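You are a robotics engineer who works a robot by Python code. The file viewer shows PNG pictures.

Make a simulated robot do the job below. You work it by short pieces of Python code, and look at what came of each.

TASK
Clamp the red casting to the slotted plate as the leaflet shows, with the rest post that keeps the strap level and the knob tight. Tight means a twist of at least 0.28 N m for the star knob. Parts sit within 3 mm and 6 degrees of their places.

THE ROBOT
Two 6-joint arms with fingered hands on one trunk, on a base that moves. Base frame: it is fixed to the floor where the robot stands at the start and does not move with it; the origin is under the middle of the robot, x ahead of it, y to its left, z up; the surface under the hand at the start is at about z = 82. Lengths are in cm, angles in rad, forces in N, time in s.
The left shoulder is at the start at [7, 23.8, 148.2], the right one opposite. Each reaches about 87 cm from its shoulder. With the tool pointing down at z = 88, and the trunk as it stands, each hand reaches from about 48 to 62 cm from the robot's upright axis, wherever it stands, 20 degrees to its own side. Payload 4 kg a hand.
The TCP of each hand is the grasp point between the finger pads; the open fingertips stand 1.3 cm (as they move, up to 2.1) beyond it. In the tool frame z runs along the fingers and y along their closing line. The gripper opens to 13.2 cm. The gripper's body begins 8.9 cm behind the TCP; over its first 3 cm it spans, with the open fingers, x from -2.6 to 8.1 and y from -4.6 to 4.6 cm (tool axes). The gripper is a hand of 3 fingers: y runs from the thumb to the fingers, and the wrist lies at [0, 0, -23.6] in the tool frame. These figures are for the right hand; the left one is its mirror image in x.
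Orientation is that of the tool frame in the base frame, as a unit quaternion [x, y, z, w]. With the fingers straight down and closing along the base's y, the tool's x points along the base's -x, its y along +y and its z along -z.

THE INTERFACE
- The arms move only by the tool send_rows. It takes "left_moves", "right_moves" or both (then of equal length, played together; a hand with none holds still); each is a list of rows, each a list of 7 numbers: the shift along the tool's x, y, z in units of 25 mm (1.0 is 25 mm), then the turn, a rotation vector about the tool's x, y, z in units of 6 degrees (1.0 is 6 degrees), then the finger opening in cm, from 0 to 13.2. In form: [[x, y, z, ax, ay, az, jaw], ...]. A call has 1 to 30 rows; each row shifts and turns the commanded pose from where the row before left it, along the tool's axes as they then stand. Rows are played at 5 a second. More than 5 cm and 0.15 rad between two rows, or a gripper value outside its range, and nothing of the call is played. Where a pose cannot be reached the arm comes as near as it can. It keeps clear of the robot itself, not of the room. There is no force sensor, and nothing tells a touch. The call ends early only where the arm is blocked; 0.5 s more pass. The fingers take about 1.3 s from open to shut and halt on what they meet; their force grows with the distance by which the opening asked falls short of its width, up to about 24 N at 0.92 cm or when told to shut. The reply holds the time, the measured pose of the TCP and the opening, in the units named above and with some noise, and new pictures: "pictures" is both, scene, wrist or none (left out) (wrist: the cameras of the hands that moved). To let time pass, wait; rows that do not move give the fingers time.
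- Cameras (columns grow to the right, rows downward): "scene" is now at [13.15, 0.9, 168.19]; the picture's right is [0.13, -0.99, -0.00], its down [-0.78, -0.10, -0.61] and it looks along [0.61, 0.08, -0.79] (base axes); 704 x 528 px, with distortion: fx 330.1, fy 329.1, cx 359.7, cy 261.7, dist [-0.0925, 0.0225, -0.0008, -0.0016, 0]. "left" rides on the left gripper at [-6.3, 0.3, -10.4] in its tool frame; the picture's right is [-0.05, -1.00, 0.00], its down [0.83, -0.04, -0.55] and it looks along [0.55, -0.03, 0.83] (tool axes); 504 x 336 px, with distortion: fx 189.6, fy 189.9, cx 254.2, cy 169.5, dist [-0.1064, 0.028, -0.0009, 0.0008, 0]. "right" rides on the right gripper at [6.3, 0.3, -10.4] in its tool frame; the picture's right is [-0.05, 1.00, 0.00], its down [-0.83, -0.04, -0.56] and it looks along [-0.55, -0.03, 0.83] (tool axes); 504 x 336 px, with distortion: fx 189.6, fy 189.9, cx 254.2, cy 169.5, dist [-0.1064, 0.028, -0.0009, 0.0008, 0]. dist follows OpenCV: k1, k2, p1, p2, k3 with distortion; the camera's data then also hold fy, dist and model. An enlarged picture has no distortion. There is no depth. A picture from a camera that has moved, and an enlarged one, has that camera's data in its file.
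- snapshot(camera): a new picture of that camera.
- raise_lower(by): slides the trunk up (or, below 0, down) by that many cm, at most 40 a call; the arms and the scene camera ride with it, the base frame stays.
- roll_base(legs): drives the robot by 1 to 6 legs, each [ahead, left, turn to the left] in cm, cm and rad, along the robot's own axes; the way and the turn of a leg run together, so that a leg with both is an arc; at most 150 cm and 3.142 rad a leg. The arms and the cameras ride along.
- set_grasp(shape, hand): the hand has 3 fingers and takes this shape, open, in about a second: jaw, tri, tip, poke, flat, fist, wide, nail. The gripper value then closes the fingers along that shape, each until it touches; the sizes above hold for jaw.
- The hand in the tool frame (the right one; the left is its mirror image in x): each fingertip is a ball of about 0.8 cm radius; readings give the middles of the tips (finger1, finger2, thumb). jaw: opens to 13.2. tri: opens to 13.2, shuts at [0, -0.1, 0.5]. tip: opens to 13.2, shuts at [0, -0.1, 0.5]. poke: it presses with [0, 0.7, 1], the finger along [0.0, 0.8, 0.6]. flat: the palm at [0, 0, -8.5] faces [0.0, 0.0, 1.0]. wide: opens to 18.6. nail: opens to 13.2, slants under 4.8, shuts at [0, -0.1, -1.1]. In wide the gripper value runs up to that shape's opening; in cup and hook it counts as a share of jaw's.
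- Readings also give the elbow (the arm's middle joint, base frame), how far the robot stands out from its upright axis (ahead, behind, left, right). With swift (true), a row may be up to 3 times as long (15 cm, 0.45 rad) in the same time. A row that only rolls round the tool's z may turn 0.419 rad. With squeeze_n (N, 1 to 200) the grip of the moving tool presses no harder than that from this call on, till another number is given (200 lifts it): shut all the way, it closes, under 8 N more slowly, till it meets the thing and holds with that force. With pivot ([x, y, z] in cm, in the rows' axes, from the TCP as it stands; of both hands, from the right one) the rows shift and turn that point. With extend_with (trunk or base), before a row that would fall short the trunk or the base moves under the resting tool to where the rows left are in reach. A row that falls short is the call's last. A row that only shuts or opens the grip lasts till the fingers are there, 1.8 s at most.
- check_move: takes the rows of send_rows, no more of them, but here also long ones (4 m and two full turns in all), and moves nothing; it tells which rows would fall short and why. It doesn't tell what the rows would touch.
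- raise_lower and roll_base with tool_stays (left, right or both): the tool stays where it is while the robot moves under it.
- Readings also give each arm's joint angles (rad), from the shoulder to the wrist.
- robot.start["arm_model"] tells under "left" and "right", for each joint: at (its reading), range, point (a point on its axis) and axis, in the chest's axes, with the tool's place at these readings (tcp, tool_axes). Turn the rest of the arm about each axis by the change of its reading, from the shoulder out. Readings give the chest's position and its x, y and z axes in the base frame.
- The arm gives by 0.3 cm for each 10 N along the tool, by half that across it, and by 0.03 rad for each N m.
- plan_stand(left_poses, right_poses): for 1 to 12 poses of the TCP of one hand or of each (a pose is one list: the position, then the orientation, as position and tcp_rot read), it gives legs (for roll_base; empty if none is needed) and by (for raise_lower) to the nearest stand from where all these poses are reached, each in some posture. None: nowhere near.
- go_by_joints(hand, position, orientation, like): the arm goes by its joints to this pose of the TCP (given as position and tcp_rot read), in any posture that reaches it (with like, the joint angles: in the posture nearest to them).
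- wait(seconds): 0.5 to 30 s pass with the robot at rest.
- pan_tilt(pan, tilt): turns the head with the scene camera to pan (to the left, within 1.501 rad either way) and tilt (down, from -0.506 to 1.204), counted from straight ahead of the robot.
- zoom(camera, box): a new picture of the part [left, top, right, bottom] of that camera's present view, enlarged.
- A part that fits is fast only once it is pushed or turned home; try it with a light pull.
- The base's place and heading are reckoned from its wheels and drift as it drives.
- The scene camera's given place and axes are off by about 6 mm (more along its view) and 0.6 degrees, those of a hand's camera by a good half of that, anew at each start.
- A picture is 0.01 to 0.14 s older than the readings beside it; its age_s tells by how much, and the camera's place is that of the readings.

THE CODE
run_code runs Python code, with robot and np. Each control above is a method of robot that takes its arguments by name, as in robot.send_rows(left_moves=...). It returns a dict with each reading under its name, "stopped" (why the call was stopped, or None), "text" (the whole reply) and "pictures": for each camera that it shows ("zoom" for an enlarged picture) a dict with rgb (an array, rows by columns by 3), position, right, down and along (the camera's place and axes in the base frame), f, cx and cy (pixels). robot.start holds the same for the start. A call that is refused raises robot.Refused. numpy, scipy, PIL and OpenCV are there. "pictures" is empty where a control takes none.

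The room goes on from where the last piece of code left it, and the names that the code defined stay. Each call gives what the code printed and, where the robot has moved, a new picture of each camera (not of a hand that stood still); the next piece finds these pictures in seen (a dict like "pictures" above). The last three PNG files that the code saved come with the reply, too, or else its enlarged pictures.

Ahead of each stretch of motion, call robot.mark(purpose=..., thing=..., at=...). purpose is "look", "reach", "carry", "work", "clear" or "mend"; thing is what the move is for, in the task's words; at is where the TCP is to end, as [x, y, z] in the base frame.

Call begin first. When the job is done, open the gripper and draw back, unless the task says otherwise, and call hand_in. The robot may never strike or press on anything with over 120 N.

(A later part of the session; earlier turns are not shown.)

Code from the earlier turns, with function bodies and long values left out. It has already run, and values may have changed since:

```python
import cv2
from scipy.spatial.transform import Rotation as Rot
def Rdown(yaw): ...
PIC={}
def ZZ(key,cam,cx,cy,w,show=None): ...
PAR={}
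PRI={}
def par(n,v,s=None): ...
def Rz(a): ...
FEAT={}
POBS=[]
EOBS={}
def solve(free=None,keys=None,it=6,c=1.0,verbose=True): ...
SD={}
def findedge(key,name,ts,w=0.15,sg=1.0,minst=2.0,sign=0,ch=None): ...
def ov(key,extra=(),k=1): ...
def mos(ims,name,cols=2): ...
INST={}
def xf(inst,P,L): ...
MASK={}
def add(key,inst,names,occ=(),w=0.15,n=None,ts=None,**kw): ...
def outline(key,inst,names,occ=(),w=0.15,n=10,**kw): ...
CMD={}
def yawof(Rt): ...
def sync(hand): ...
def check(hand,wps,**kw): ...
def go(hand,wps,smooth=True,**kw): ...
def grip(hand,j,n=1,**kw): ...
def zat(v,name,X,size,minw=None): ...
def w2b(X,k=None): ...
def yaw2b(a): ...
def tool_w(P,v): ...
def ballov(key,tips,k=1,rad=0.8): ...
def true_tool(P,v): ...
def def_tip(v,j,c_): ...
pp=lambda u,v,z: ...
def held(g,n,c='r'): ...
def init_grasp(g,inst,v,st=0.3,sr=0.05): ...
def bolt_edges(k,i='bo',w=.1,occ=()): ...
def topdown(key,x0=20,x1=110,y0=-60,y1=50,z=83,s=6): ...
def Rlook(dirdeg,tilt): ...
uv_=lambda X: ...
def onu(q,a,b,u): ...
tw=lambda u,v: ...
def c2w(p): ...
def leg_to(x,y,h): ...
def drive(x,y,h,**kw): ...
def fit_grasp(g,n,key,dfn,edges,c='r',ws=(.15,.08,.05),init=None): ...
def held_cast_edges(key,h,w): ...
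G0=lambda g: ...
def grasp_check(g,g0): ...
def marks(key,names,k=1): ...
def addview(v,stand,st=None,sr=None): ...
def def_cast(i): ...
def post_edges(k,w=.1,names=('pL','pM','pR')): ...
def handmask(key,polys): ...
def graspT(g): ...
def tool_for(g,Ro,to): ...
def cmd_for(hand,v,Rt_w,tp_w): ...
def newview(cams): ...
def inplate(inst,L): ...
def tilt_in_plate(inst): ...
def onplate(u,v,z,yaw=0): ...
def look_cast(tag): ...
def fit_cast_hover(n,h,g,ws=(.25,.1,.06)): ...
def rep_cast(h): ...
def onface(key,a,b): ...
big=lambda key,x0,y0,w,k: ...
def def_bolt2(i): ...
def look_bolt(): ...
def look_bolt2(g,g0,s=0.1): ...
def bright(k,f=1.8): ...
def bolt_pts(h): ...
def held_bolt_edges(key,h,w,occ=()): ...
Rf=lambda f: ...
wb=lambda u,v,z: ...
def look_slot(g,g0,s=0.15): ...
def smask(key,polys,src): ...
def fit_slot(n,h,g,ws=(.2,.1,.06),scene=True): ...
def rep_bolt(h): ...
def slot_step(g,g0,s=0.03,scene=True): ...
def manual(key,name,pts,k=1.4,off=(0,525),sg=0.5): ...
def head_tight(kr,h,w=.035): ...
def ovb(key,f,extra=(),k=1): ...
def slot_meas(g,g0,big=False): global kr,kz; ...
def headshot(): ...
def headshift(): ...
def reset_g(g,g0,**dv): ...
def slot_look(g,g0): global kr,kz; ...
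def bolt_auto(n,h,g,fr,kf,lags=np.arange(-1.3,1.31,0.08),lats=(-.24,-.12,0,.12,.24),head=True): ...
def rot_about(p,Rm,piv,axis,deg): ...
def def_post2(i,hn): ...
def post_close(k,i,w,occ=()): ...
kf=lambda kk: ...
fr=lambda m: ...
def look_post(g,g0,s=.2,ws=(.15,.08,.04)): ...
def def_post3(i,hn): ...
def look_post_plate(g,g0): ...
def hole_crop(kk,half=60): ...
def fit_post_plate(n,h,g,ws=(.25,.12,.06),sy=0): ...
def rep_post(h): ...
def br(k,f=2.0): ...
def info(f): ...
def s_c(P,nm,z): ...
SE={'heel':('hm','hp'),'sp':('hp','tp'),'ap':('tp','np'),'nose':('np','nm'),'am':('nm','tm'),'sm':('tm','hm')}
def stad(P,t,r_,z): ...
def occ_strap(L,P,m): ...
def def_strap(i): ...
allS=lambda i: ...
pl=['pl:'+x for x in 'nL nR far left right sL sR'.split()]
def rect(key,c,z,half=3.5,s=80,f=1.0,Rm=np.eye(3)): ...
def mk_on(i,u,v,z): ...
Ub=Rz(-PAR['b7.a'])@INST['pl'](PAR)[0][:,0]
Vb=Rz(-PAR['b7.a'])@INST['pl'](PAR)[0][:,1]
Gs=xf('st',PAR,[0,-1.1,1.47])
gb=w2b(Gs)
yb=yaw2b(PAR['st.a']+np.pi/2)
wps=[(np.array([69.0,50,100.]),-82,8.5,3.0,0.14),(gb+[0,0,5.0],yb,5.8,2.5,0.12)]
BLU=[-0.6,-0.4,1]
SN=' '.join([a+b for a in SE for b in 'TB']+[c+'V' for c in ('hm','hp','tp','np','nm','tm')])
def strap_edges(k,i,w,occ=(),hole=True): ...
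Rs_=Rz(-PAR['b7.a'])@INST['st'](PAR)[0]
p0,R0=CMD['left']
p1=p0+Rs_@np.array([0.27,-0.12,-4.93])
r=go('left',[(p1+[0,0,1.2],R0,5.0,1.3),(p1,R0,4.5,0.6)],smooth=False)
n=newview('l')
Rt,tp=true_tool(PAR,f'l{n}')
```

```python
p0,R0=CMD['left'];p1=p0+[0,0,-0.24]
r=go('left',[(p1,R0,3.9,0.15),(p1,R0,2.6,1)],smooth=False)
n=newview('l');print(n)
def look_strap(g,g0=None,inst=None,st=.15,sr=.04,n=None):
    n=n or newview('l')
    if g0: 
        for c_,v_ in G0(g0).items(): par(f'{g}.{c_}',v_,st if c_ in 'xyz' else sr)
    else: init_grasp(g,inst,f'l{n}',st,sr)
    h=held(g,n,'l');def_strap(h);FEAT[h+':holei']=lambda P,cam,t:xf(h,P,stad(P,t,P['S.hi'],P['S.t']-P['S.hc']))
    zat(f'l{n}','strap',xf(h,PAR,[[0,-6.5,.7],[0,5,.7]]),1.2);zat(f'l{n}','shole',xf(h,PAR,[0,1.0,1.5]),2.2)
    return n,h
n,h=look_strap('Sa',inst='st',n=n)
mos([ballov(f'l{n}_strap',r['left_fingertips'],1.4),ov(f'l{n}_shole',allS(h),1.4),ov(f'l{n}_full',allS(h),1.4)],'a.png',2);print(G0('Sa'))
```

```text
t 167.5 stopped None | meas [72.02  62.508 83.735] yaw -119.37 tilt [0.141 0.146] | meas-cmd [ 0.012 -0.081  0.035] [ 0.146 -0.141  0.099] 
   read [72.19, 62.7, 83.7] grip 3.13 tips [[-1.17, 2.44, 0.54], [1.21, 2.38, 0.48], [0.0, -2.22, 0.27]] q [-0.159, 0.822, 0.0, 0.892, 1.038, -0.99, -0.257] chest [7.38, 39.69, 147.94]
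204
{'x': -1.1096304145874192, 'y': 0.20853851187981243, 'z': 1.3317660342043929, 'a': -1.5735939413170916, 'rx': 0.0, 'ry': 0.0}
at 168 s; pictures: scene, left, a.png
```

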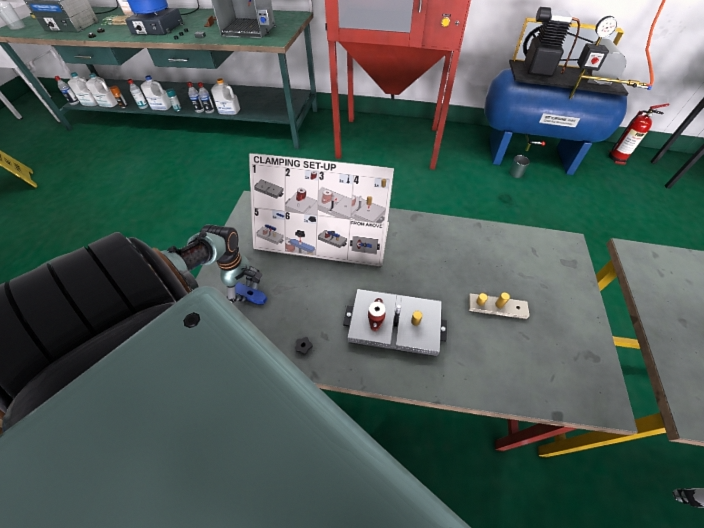

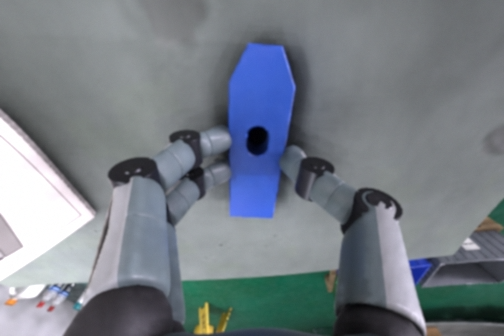

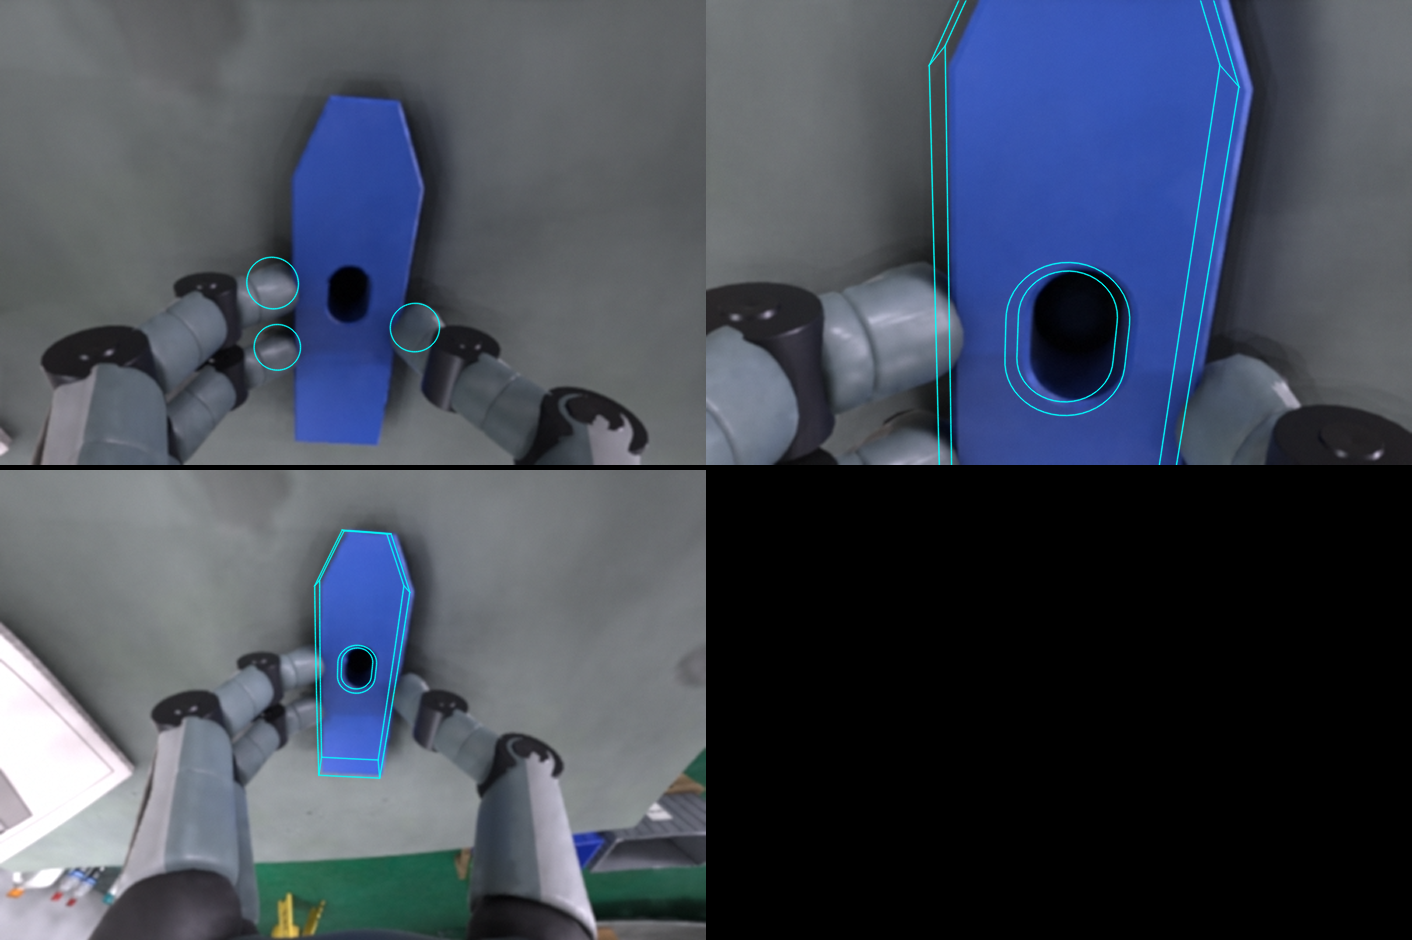

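```python
FM_STRAP=[[(0,336),(100,170),(170,120),(232,120),(235,200),(170,336)],[(277,140),(310,140),(420,190),(440,336),(330,336),(277,190)]]
def fit_strap(n,h,g,ws=(.25,.1,.05),free=None):
    for kk in ('strap','shole'): handmask(f'l{n}_{kk}',FM_STRAP)
    for w in ws:
        for kk in ('strap','shole'): strap_edges(f'l{n}_{kk}',h,w)
        add(f'l{n}_shole',h,'holei',w=min(w,.1),n=32)
        solve(lambda m:m.startswith(g+'.'),lambda k:k in (f'l{n}_strap',f'l{n}_shole'),c=1.5,verbose=False)
    print(g,{k:round(float(v),4) for k,v in G0(g).items()})
fit_strap(n,h,'Sa')
p0,R0=CMD['left']
robot.mark(purpose='carry',thing='strap',at=[float(x) for x in w2b(xf('pl',PAR,[0,-1.05,5.35]))])
r=go('left',[(p0+[0,0,1.0],R0,2.6,0.5),(p0+[0,0,4],R0,2.6,1.0)],smooth=False)
n,h=look_strap('Sb','Sa');fit_strap(n,h,'Sb')
mos([ov(f'l{n}_strap',k=1.4),ov(f'l{n}_shole',k=1.4)],'a.png',2)
```

```text
Sa {'x': -1.1174, 'y': 0.0639, 'z': 1.417, 'a': -1.5757, 'rx': -0.0269, 'ry': -0.0102}
t 169.0 stopped None | meas [72.1   62.603 87.759] yaw -119.44 tilt [0.069 0.121] | meas-cmd [0.092 0.014 0.06 ] [ 0.121 -0.069  0.03 ] 
   read [72.05, 62.5, 87.92] grip 3.07 tips [[-1.17, 2.44, 0.54], [1.21, 2.38, 0.48], [-0.05, -2.2, 0.39]] q [-0.316, 0.946, 0.0, 1.107, 1.133, -1.012, -0.117] chest [7.26, 39.57, 147.96]
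Sb {'x': -1.093, 'y': 0.0376, 'z': 1.5316, 'a': -1.5725, 'rx': -0.0277, 'ry': -0.0022}
at 169 s; pictures: scene, left, a.png
```

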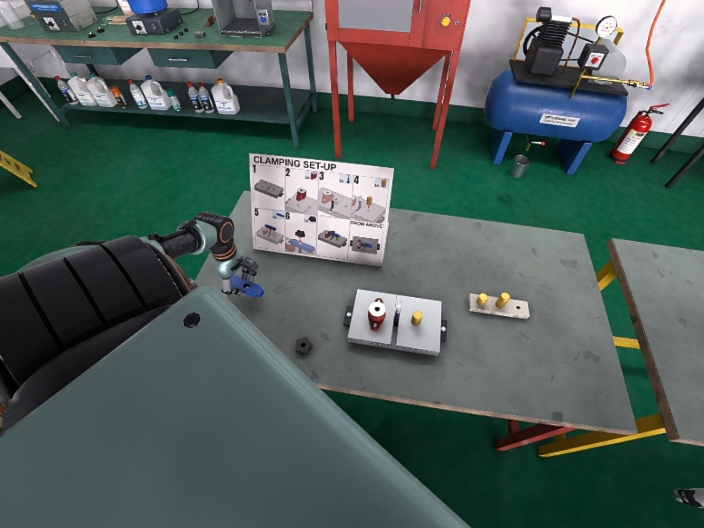

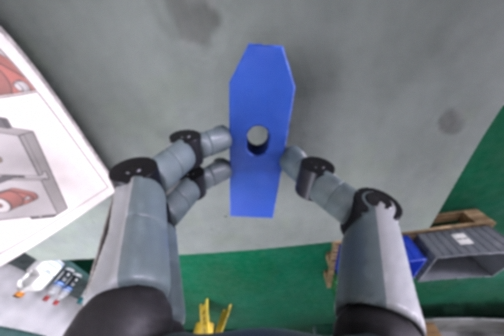

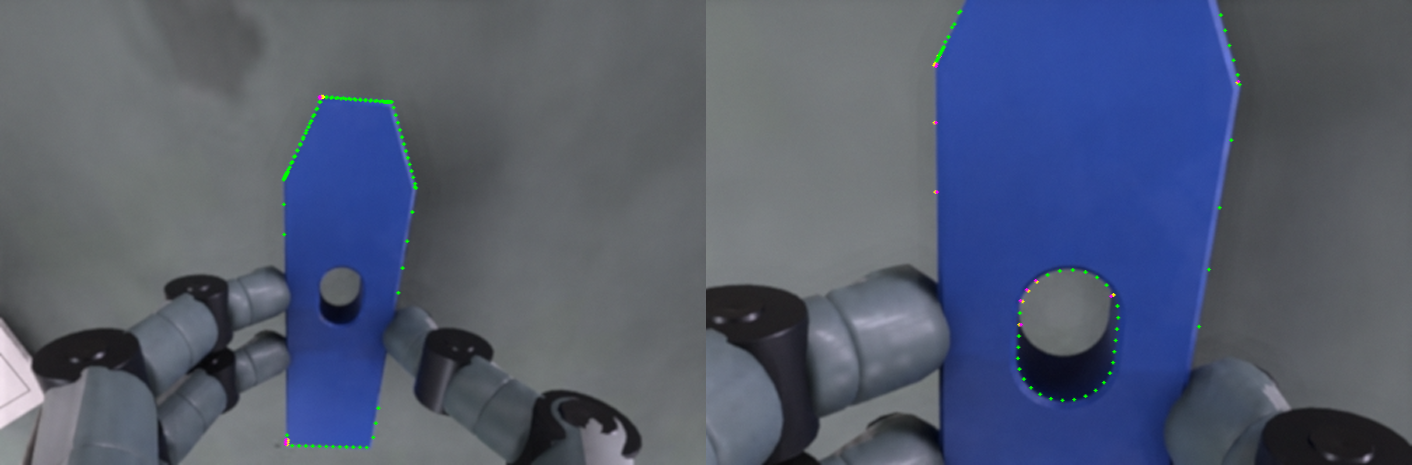

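```python
par('S.hb',0.0,.1)
def def_hb(h): FEAT[h+':holeb']=lambda P,cam,t:xf(h,P,stad(P,t,P['S.hi'],P['S.hb']))
def_hb(h)
k=f'l{n}_shole'
EOBS.pop((k,h+':holei'))
findedge(k,h+':holei',np.linspace(.52,.98,14),w=.08);findedge(k,h+':holeb',np.linspace(.56,.94,14),w=.1)
solve(lambda m:m.startswith(('Sb.','S.hb')),lambda kk:kk in (f'l{n}_strap',k),c=1.5);print(G0('Sb'),PAR['S.hb'],{c:round(SD['Sb.'+c],4) for c in G0('Sb')})
im1=ov(k,k=1.4)
Ro,to=onplate(0.02,0.02,8.3,0);Rt,tp=tool_for('Sb',Ro,to);pc,Rc=cmd_for('left',f'l{n}',Rt,tp)
print(pc,yawof(Rc),Rc)
p0,R0=CMD['left']
wps=[(p0+[-2.5,-7,6.5],-147,2.6,2.2,0.14),(p0*0.45+pc*0.55+[0,0,6],-215,2.6,2.2,0.14),(pc+[0.6,4,1.6],-273,2.6,2.2,0.14),(pc,Rc,2.6,1.2,0.1)]
print(check('left',wps))
mos([im1],'a.png',1)
```

```text
solve: params 7 cost 59.8 iters 3 step 0.0008
{'x': np.float64(-1.0957406595902215), 'y': np.float64(0.023581015784982676), 'z': np.float64(1.517516291401183), 'a': np.float64(-1.569872968295204), 'rx': np.float64(-0.020744395203347286), 'ry': np.float64(-0.006809384768016616)} 0.008649482031392128 {'x': np.float64(0.0044), 'y': np.float64(0.0054), 'z': np.float64(0.0131), 'a': np.float64(0.0015), 'rx': np.float64(0.0047), 'ry': np.float64(0.0034)}
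[57.553 19.847 95.22 ] 73.6154997065005 [[-0.282 -0.959  0.019]
 [-0.959  0.282 -0.01 ]
 [ 0.004 -0.021 -1.   ]]
26 rows: every row is in reach
None
at 169 s; pictures: scene, a.png
```

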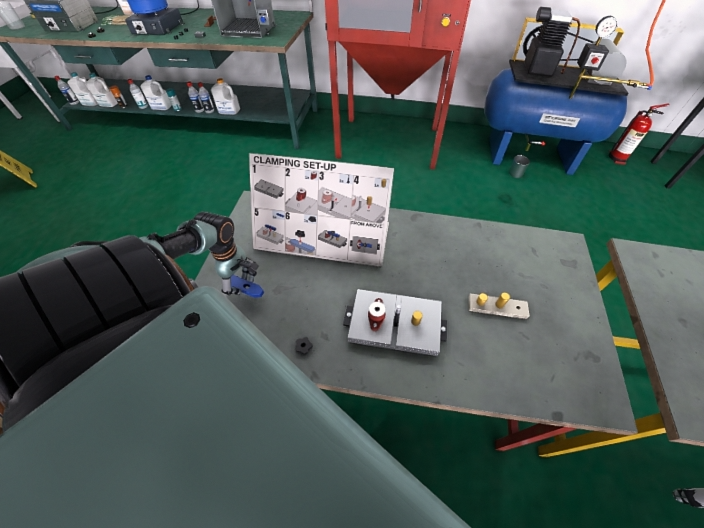

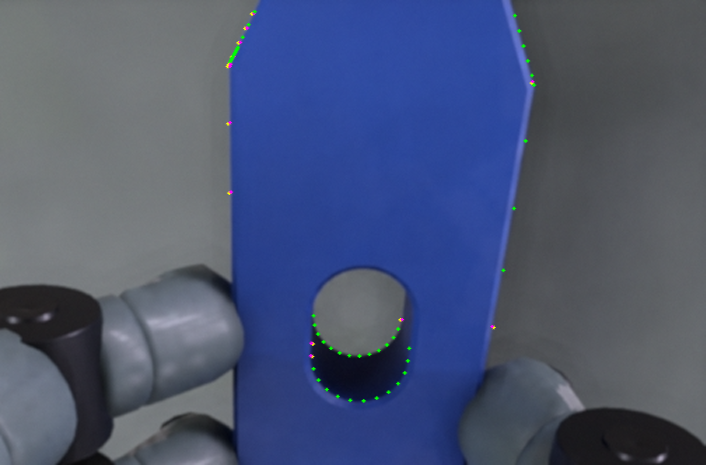

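```python
Rc=Rot.from_matrix([Rc,Rdown(yawof(Rc))]).mean().as_matrix();wps[-1]=(pc,Rc,2.6,1.2,0.1)
r=go('left',wps)
def look_strap_plate(g,g0,**kw):
    n=newview('ls');n,h=look_strap(g,g0,n=n,**kw);def_hb(h)
    ZZ(f'l{n}_plateA','left',165,90,230);ZZ(f'l{n}_plateB','left',345,90,230)
    zat(f's{n}','plate',xf('pl',PAR,[0,0,1]),11.5);zat(f's{n}','held',xf(h,PAR,[[0,-6,-1],[0,5,1]]),1.5,minw=40);return n,h
n,h=look_strap_plate('Sc','Sb')
mos([ov(f'l{n}_full',pl+allS(h)+['bp:top','ct:top','po:face'],1.4),ov(f'l{n}_shole',['bp:top',h+':holeb'],1.4),PIC[f's{n}_plate']['rgb'],ov(f's{n}_held',allS(h)+['bp:top'])],'a.png',2)
```

```text
t 175.3 stopped None | meas [57.573 19.986 95.231] yaw 73.90 tilt [ 0.586 -0.087] | meas-cmd [0.02  0.14  0.011] [ 0.198 -0.05   0.28 ] 
   read [57.47, 20.02, 95.27] grip 3.02 tips [[-1.17, 2.44, 0.54], [1.21, 2.38, 0.48], [-0.05, -2.2, 0.39]] q [0.204, 0.01, 0.0, 1.517, 0.005, -1.709, -2.588] chest [7.31, 39.45, 147.89]
at 175 s; pictures: scene, left, a.png
```

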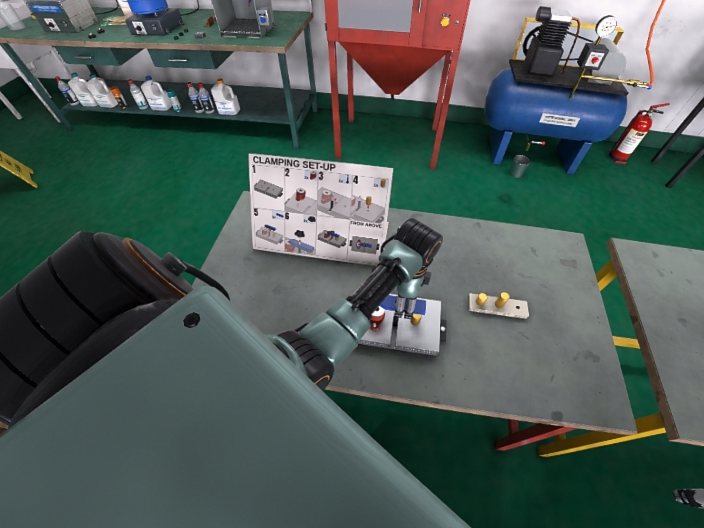

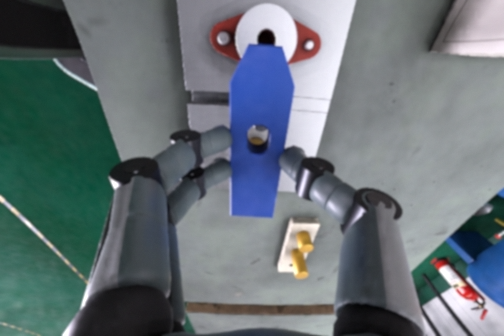

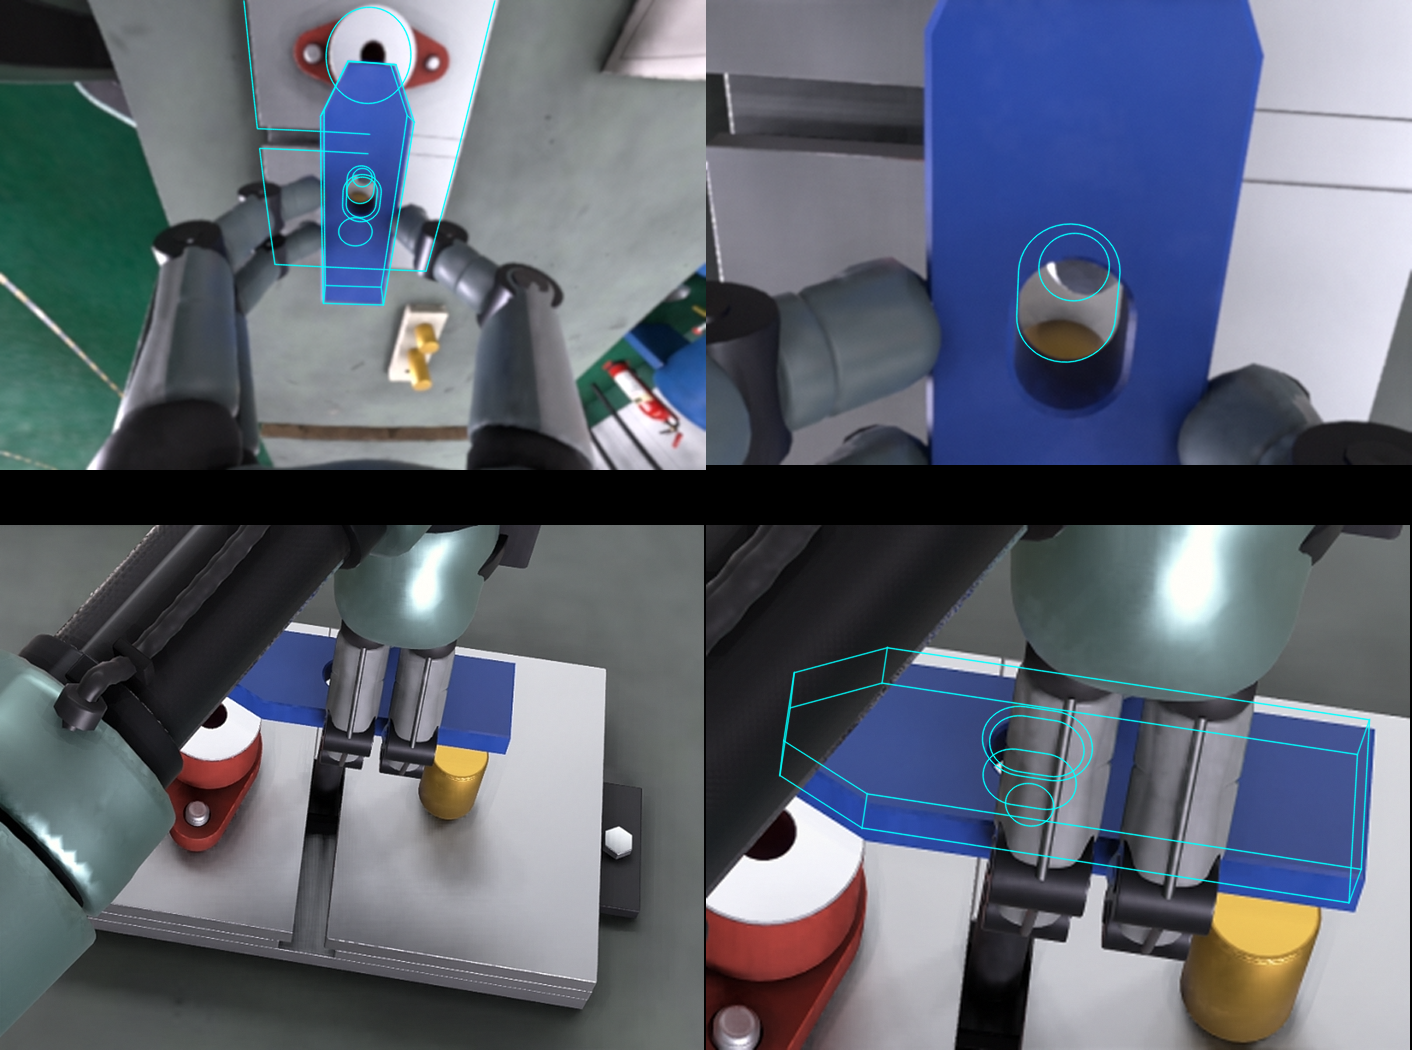

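```python
def smask_full(n):
    return [[(330,240),(400,230),(445,230),(440,285),(420,300),(422,314),(394,316),(393,301),(384,299),(370,322),(363,338),(340,362),(300,390),(270,340)]]
def fit_strap_plate(n,h,g,ws=(.3,.12,.06),smk=None):
    for kk in ('strap','shole','plateA','plateB'): handmask(f'l{n}_{kk}',FM_STRAP)
    for kk in ('plate','held'): handmask(f's{n}_{kk}',smk or smask_full(n))
    kf=lambda k:k.split('_')[0] in (f'l{n}',f's{n}');fr=lambda m:m.startswith((g+'.',f'vl{n}.',f'vs{n}.'))
    for c in range(3): PRI[f'vl{n}.t{c}']=(0,.15);PRI[f'vl{n}.r{c}']=(0,.004)
    for w in ws:
        for kk in ('strap','shole'): strap_edges(f'l{n}_{kk}',h,min(w,.12))
        k=f'l{n}_shole';findedge(k,h+':holei',np.linspace(.56,.94,10),w=.06)
        for kk in ('plateA','plateB'):
            add(f'l{n}_{kk}','pl','nL nR far sL sR',(h,'ct'),w=w,n=24);add(f'l{n}_{kk}','ct','top',(h,),w=w,n=40)
        add(f's{n}_plate','pl','nL nR far right sL sR',('bp',h,'po','ct'),w=min(w,.1),n=24)
        strap_edges(f's{n}_held',h,w,('po',) and ())
        solve(fr,kf,c=2 if w>.1 else 1,verbose=False)
    print(g,{k:round(float(v),4) for k,v in G0(g).items()},[round(PAR[f'vl{n}.{c}{i}'],4) for c in 'tr' for i in range(3)])
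    print('hole bottom in plate',inplate(h,[0,0,0]),'nose',inplate(h,[0,5,0]),'heel',inplate(h,[0,-6.5,0]),'tilt/yaw',tilt_in_plate(h),'bolt top',inplate('bp',[0,0,8.95]))
fit_strap_plate(n,h,'Sc')
mos([ov(f'l{n}_plateA',k=1.4),ov(f'l{n}_plateB',k=1.4),ov(f'l{n}_shole',['bp:top',h+':holeb'],1.4),ov(f'l{n}_strap',k=1.4),ov(f's{n}_plate'),ov(f's{n}_held')],'a.png',2)
```

```text
Sc {'x': -1.0576, 'y': 0.0472, 'z': 1.6462, 'a': -1.5748, 'rx': -0.0332, 'ry': 0.0075} [np.float64(-0.1739), np.float64(0.0992), np.float64(0.0722), np.float64(0.0002), np.float64(-0.0006), np.float64(-0.0042)]
hole bottom in plate [-0.312 -0.035  8.123] nose [-0.325  4.965  8.092] heel [-0.295 -6.535  8.164] tilt/yaw (array([1.475, 0.363]), np.float64(0.14157569127554126)) bolt top [0.02  0.022 6.981]
at 175 s; pictures: a.png
```

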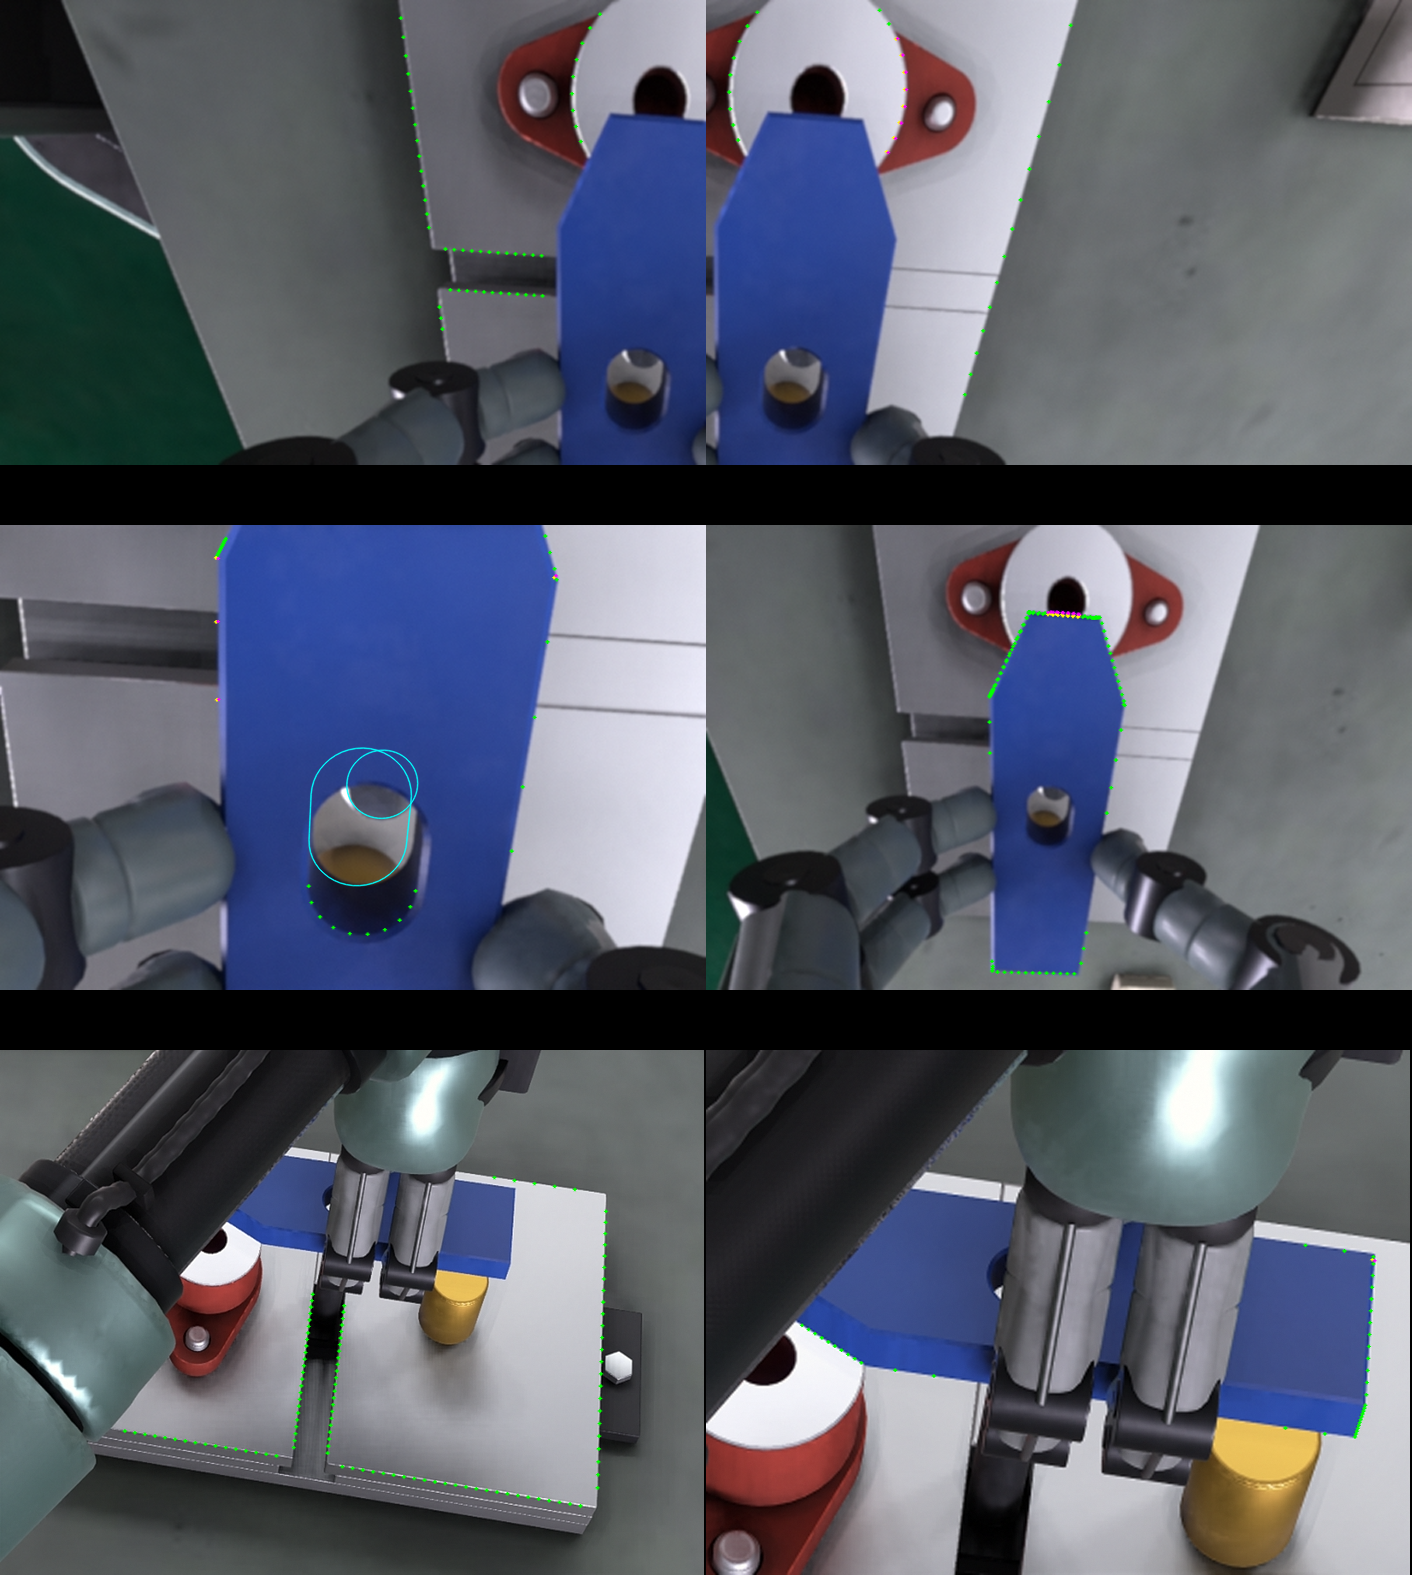

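```python
Ro,to=onplate(0.02,0.0,7.42,0)
Ro=Ro@Rot.from_euler('y',0.4,degrees=True).as_matrix()
Rt,tp=tool_for('Sc',Ro,to);pc,Rc=cmd_for('left',f'l{n}',Rt,tp);print(pc-CMD['left'][0],yawof(Rc),Rc[:,2])
r=go('left',[(pc,Rc,2.6,0.25,0.01)],smooth=False)
n,h=look_strap_plate('Sd','Sc');fit_strap_plate(n,h,'Sd')
mos([ov(f'l{n}_shole',['bp:top',h+':holeb'],1.4),ov(f's{n}_held')],'a.png',2)
```

```text
[ 0.294 -0.06  -0.71 ] 73.46975672675974 [ 0.029 -0.004 -1.   ]
t 176.6 stopped None | meas [57.935 19.836 94.505] yaw 73.42 tilt [ 1.801 -0.046] | meas-cmd [ 0.089  0.049 -0.005] [ 0.203 -0.134 -0.048] 
   read [57.99, 19.8, 94.46] grip 2.95 tips [[-1.14, 2.41, 0.61], [1.21, 2.38, 0.48], [-0.05, -2.2, 0.39]] q [0.204, 0.005, 0.0, 1.496, -0.017, -1.674, -2.599] chest [7.33, 39.46, 147.89]
Sd {'x': -1.0464, 'y': 0.0772, 'z': 1.6794, 'a': -1.5789, 'rx': -0.0426, 'ry': 0.0204} [np.float64(-0.0896), np.float64(-0.061), np.float64(-0.0226), np.float64(-0.0068), np.float64(-0.0053), np.float64(-0.0078)]
hole bottom in plate [0.101 0.027 7.391] nose [0.148 5.026 7.293] heel [ 0.039 -6.471  7.519] tilt/yaw (array([1.186, 1.117]), np.float64(-0.5702882277954547)) bolt top [0.02  0.022 6.981]
at 177 s; pictures: scene, left, a.png
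```

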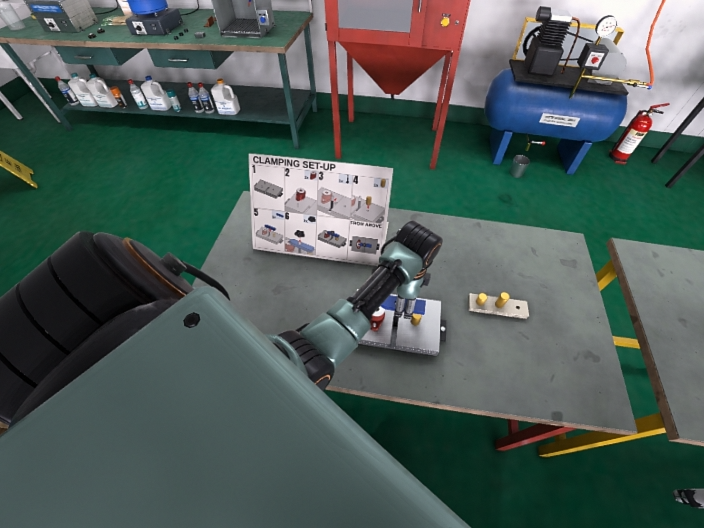

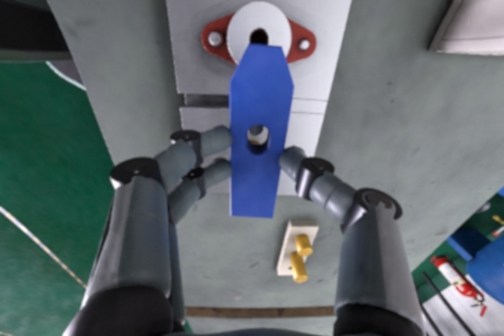

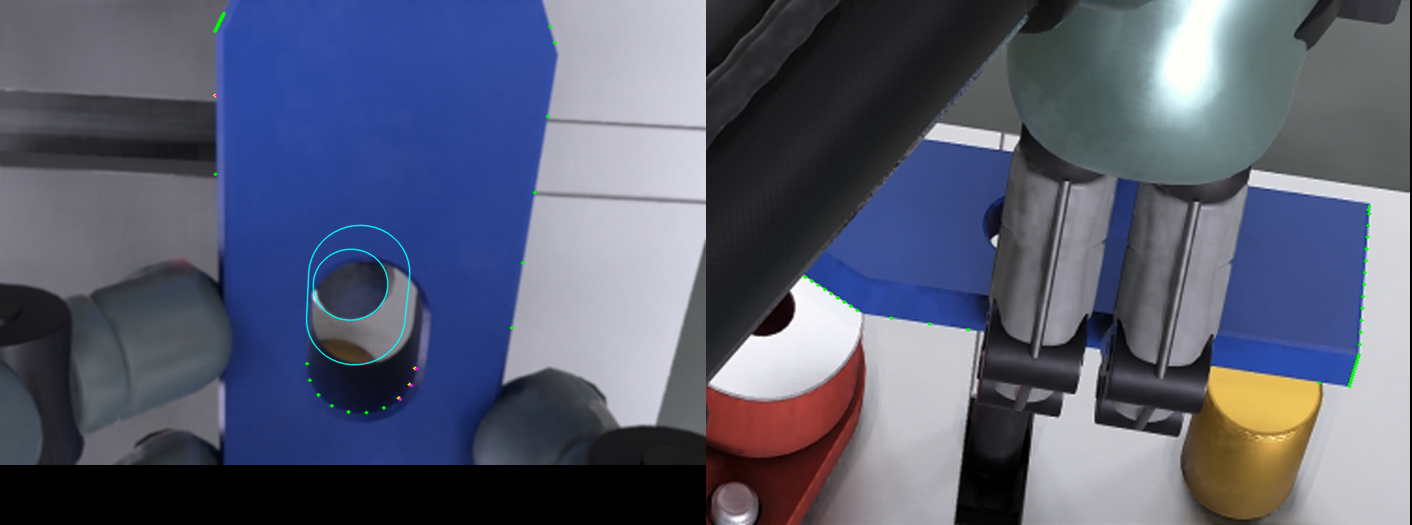

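```python
def crop_l(key,x0,y0,w,hh,k):
    full=PIC[key.split('_')[0]+'_full'];g=np.mgrid[0:int(hh*k),0:int(w*k)].astype(float)
    # undistorted common camera grid
    p=PIC[key];x=(x0+g[1]/k-254.2)/189.6;y=(y0+g[0]/k-169.5)/189.6
    return cv2.remap(p['rgb'],(x*p['f']+p['cx']).astype(np.float32),(y*p['f']+p['cy']).astype(np.float32),cv2.INTER_CUBIC)
ims=[crop_l(f'l{m}_strap',205,30,100,195,4) for m in (204,205,206,207)]
for im in ims:
    for yy in (36,752): cv2.line(im,(0,yy),(400,yy),(0,255,255),1)
mos(ims,'a.png',4)
ZZ(f'l{n}_hh','left',258,137,60)
mos([br(f'l{n}_hh',1.0)[:,:,:].repeat(2,0).repeat(2,1)],'b.png',1)
```

```text
at 177 s; pictures: a.png, b.png
```

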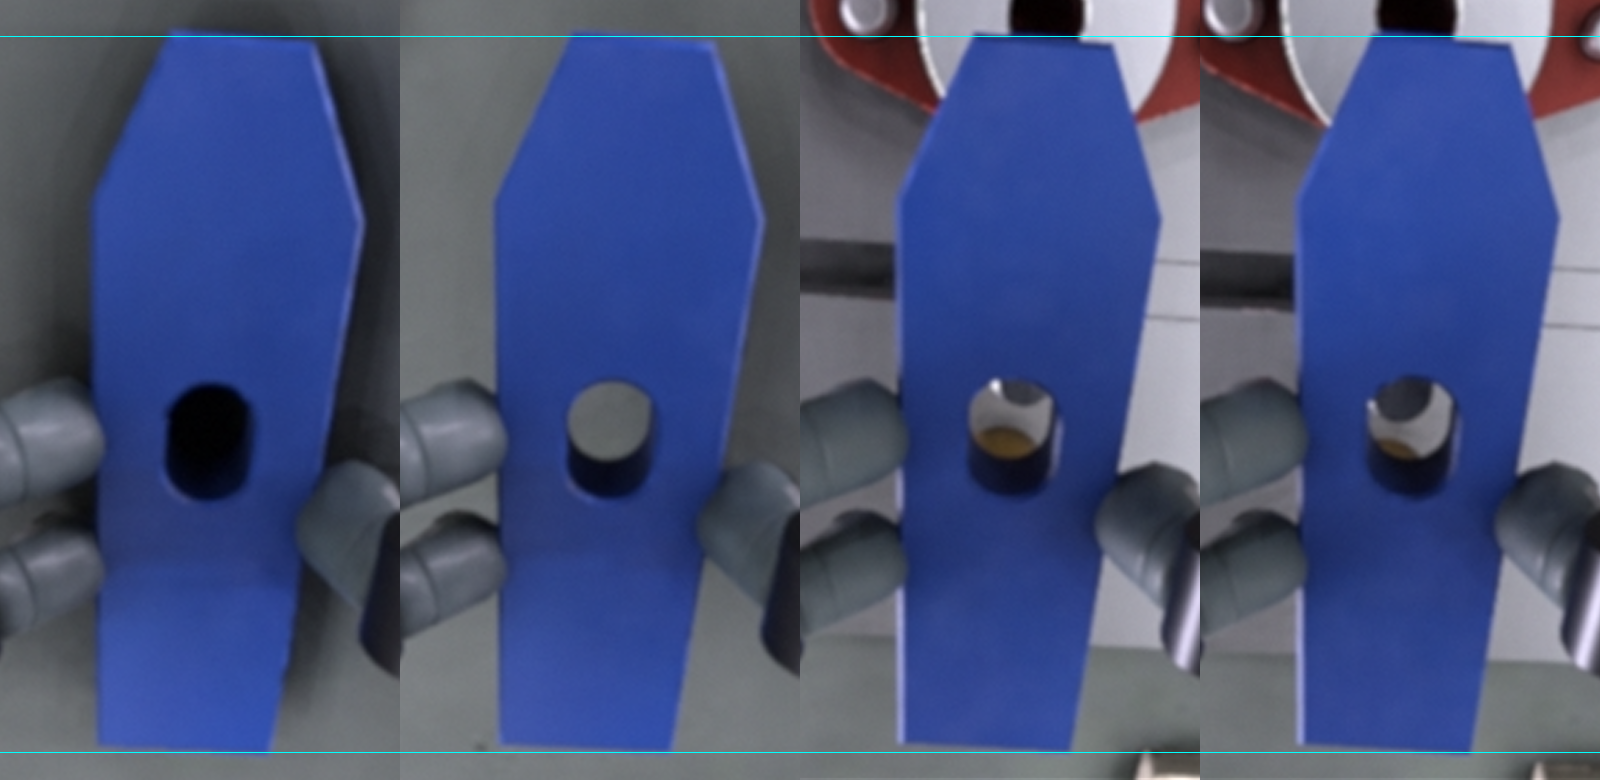

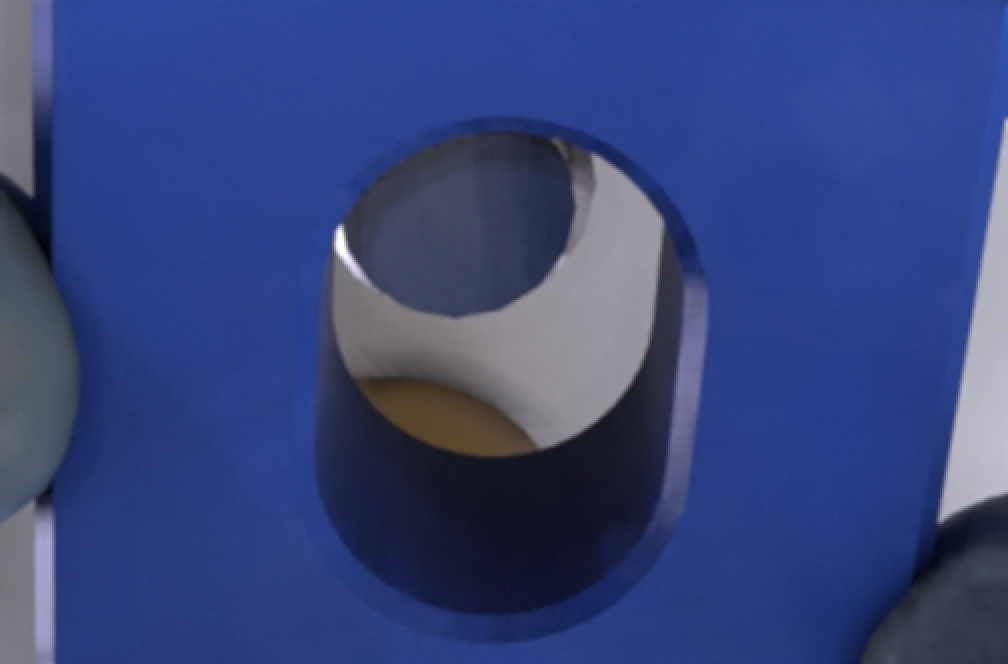

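```python
p0,R0=CMD['left']
r=go('left',[(p0-0.13*Ub-0.02*Vb+[0,0,-0.27],R0,2.6,0.15)],smooth=False)
n,h=look_strap_plate('Se','Sb',st=.05,sr=.006);fit_strap_plate(n,h,'Se')
ZZ(f'l{n}_hh','left',258,137,60)
mos([ov(f'l{n}_hh',['bp:top',h+':holeb'],2)],'b.png',1)
```

```text
t 177.5 stopped None | meas [57.777 19.658 94.181] yaw 73.39 tilt [ 1.875 -0.174] | meas-cmd [ 0.06  -0.146 -0.06 ] [ 0.075 -0.208 -0.078] 
   read [57.8, 19.74, 94.24] grip 2.93 tips [[-1.14, 2.41, 0.61], [1.21, 2.38, 0.48], [-0.04, -2.33, 0.36]] q [0.202, 0.0, 0.0, 1.489, -0.023, -1.665, -2.599] chest [7.31, 39.47, 147.89]
Se {'x': -1.0567, 'y': 0.0299, 'z': 1.667, 'a': -1.5715, 'rx': -0.0227, 'ry': 0.0063} [np.float64(-0.1432), np.float64(-0.0613), np.float64(-0.1895), np.float64(-0.0047), np.float64(-0.0003), np.float64(-0.0043)]
hole bottom in plate [ 0.057 -0.063  7.208] nose [0.072 4.937 7.184] heel [ 0.038 -6.563  7.239] tilt/yaw (array([-0.41 ,  0.277]), np.float64(-0.16663463717250687)) bolt top [0.02  0.022 6.981]
at 178 s; pictures: scene, b.png
```

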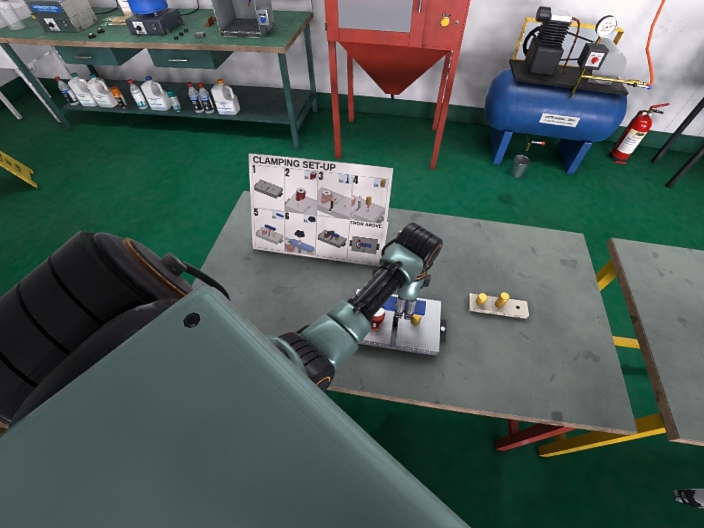

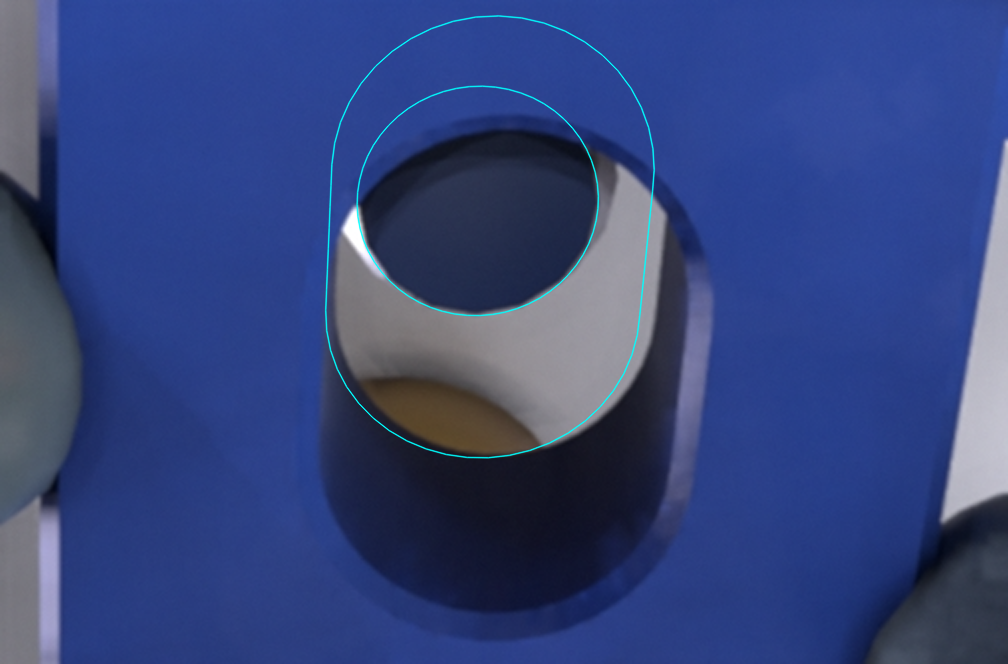

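```python
p0,R0=CMD['left'];p1=p0-0.06*Ub+0.03*Vb
r=go('left',[(p1+[0,0,-0.15],R0,2.6,0.15),(p1+[0,0,-1.4],R0,2.6,0.25)],smooth=False)
n,h=look_strap_plate('Sf','Se',st=.1,sr=.01);fit_strap_plate(n,h,'Sf')
ZZ(f'l{n}_hh','left',258,137,60)
mos([ov(f'l{n}_hh',['bp:top',h+':holeb'],1.4),ov(f's{n}_held')],'b.png',2)
```

```text
t 179.2 stopped None | meas [57.666 19.778 92.838] yaw 73.45 tilt [ 1.83  -0.131] | meas-cmd [-0.001 -0.071 -0.002] [ 0.116 -0.162 -0.02 ] 
   read [57.89, 19.84, 92.86] grip 2.93 tips [[-1.14, 2.41, 0.61], [1.21, 2.38, 0.48], [-0.04, -2.33, 0.36]] q [0.201, 0.0, 0.0, 1.447, -0.023, -1.621, -2.597] chest [7.32, 39.46, 147.89]
Sf {'x': -1.0332, 'y': 0.0565, 'z': 1.708, 'a': -1.5747, 'rx': -0.0341, 'ry': 0.0175} [np.float64(-0.0417), np.float64(-0.008), np.float64(-0.097), np.float64(-0.0054), np.float64(-0.0003), np.float64(-0.0038)]
hole bottom in plate [-0.002 -0.1    5.783] nose [0.026 4.899 5.702] heel [-0.039 -6.599  5.889] tilt/yaw (array([0.286, 0.932]), np.float64(-0.32918906041551377)) bolt top [0.02  0.022 6.981]
at 179 s; pictures: scene, left, b.png
```

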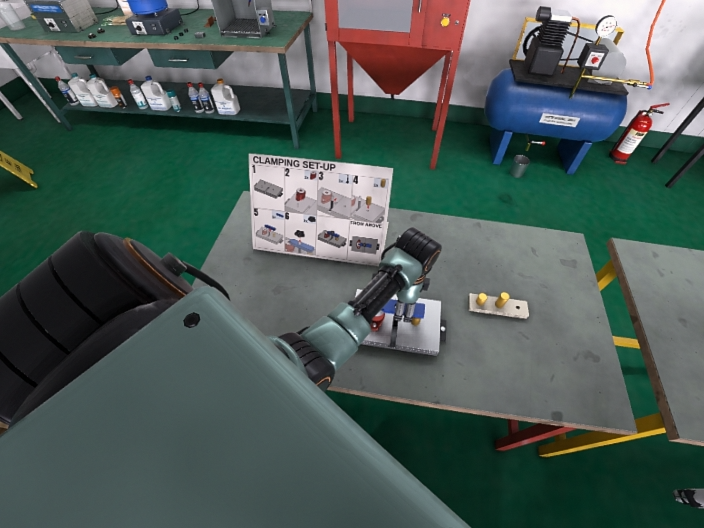

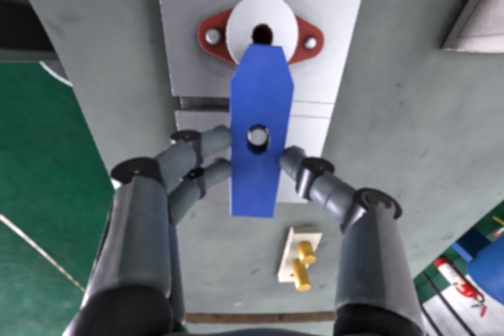

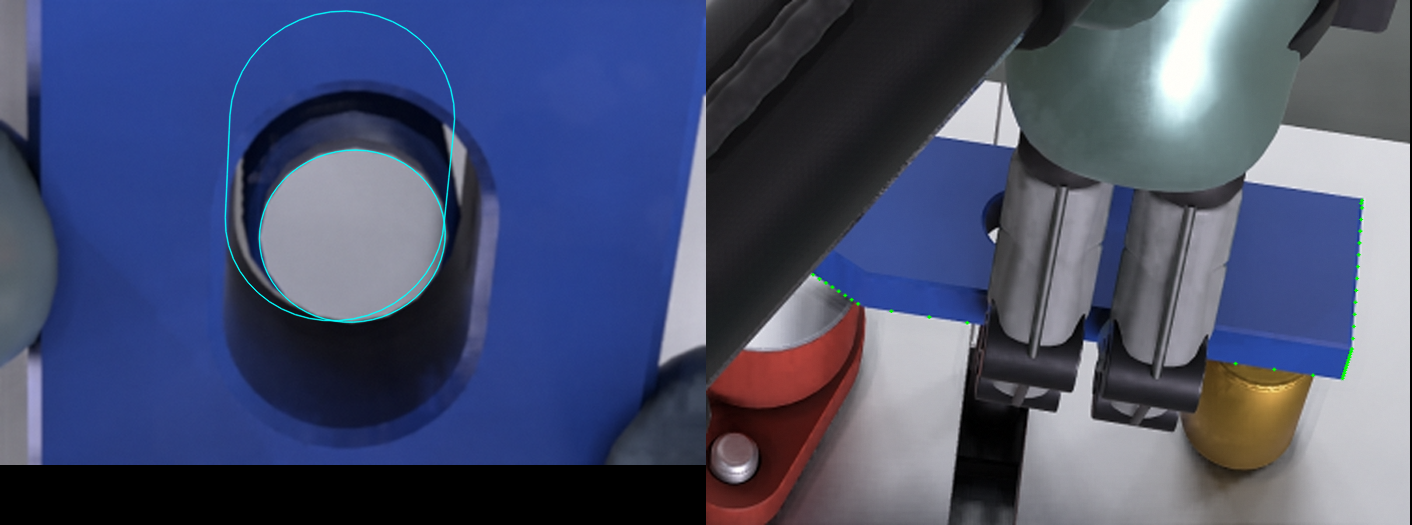

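```python
p0,R0=CMD['left'];p1=p0+0.02*Ub+0.09*Vb
r=go('left',[(p1+[0,0,-1.3],R0,2.6,0.35),(p1+[0,0,-1.86],R0,2.6,0.2)],smooth=False)
n,h=look_strap_plate('Sg','Sf',st=.1,sr=.01);fit_strap_plate(n,h,'Sg')
ZZ(f'l{n}_hh','left',258,137,60)
mos([ov(f'l{n}_hh',['bp:top',h+':holeb'],1.4),ov(f's{n}_held')],'b.png',2)
```

```text
t 180.8 stopped None | meas [57.854 20.022 91.189] yaw 73.48 tilt [ 1.895 -0.055] | meas-cmd [0.142 0.092 0.208] [ 0.191 -0.227  0.01 ] 
   read [57.91, 20.02, 91.2] grip 2.93 tips [[-1.14, 2.41, 0.61], [1.21, 2.38, 0.48], [-0.04, -2.33, 0.36]] q [0.199, 0.002, 0.0, 1.395, -0.021, -1.567, -2.597] chest [7.28, 39.5, 147.9]
Sg {'x': -1.075, 'y': 0.0585, 'z': 1.6844, 'a': -1.5764, 'rx': -0.0304, 'ry': 0.0047} [np.float64(-0.2096), np.float64(0.0946), np.float64(0.0132), np.float64(0.0002), np.float64(-0.0013), np.float64(-0.0035)]
hole bottom in plate [-0.066  0.143  4.09 ] nose [-0.029  5.143  4.108] heel [-0.113 -6.357  4.066] tilt/yaw (array([ 0.081, -0.213]), np.float64(-0.41457748265161154)) bolt top [0.02  0.022 6.981]
at 181 s; pictures: scene, left, b.png
```

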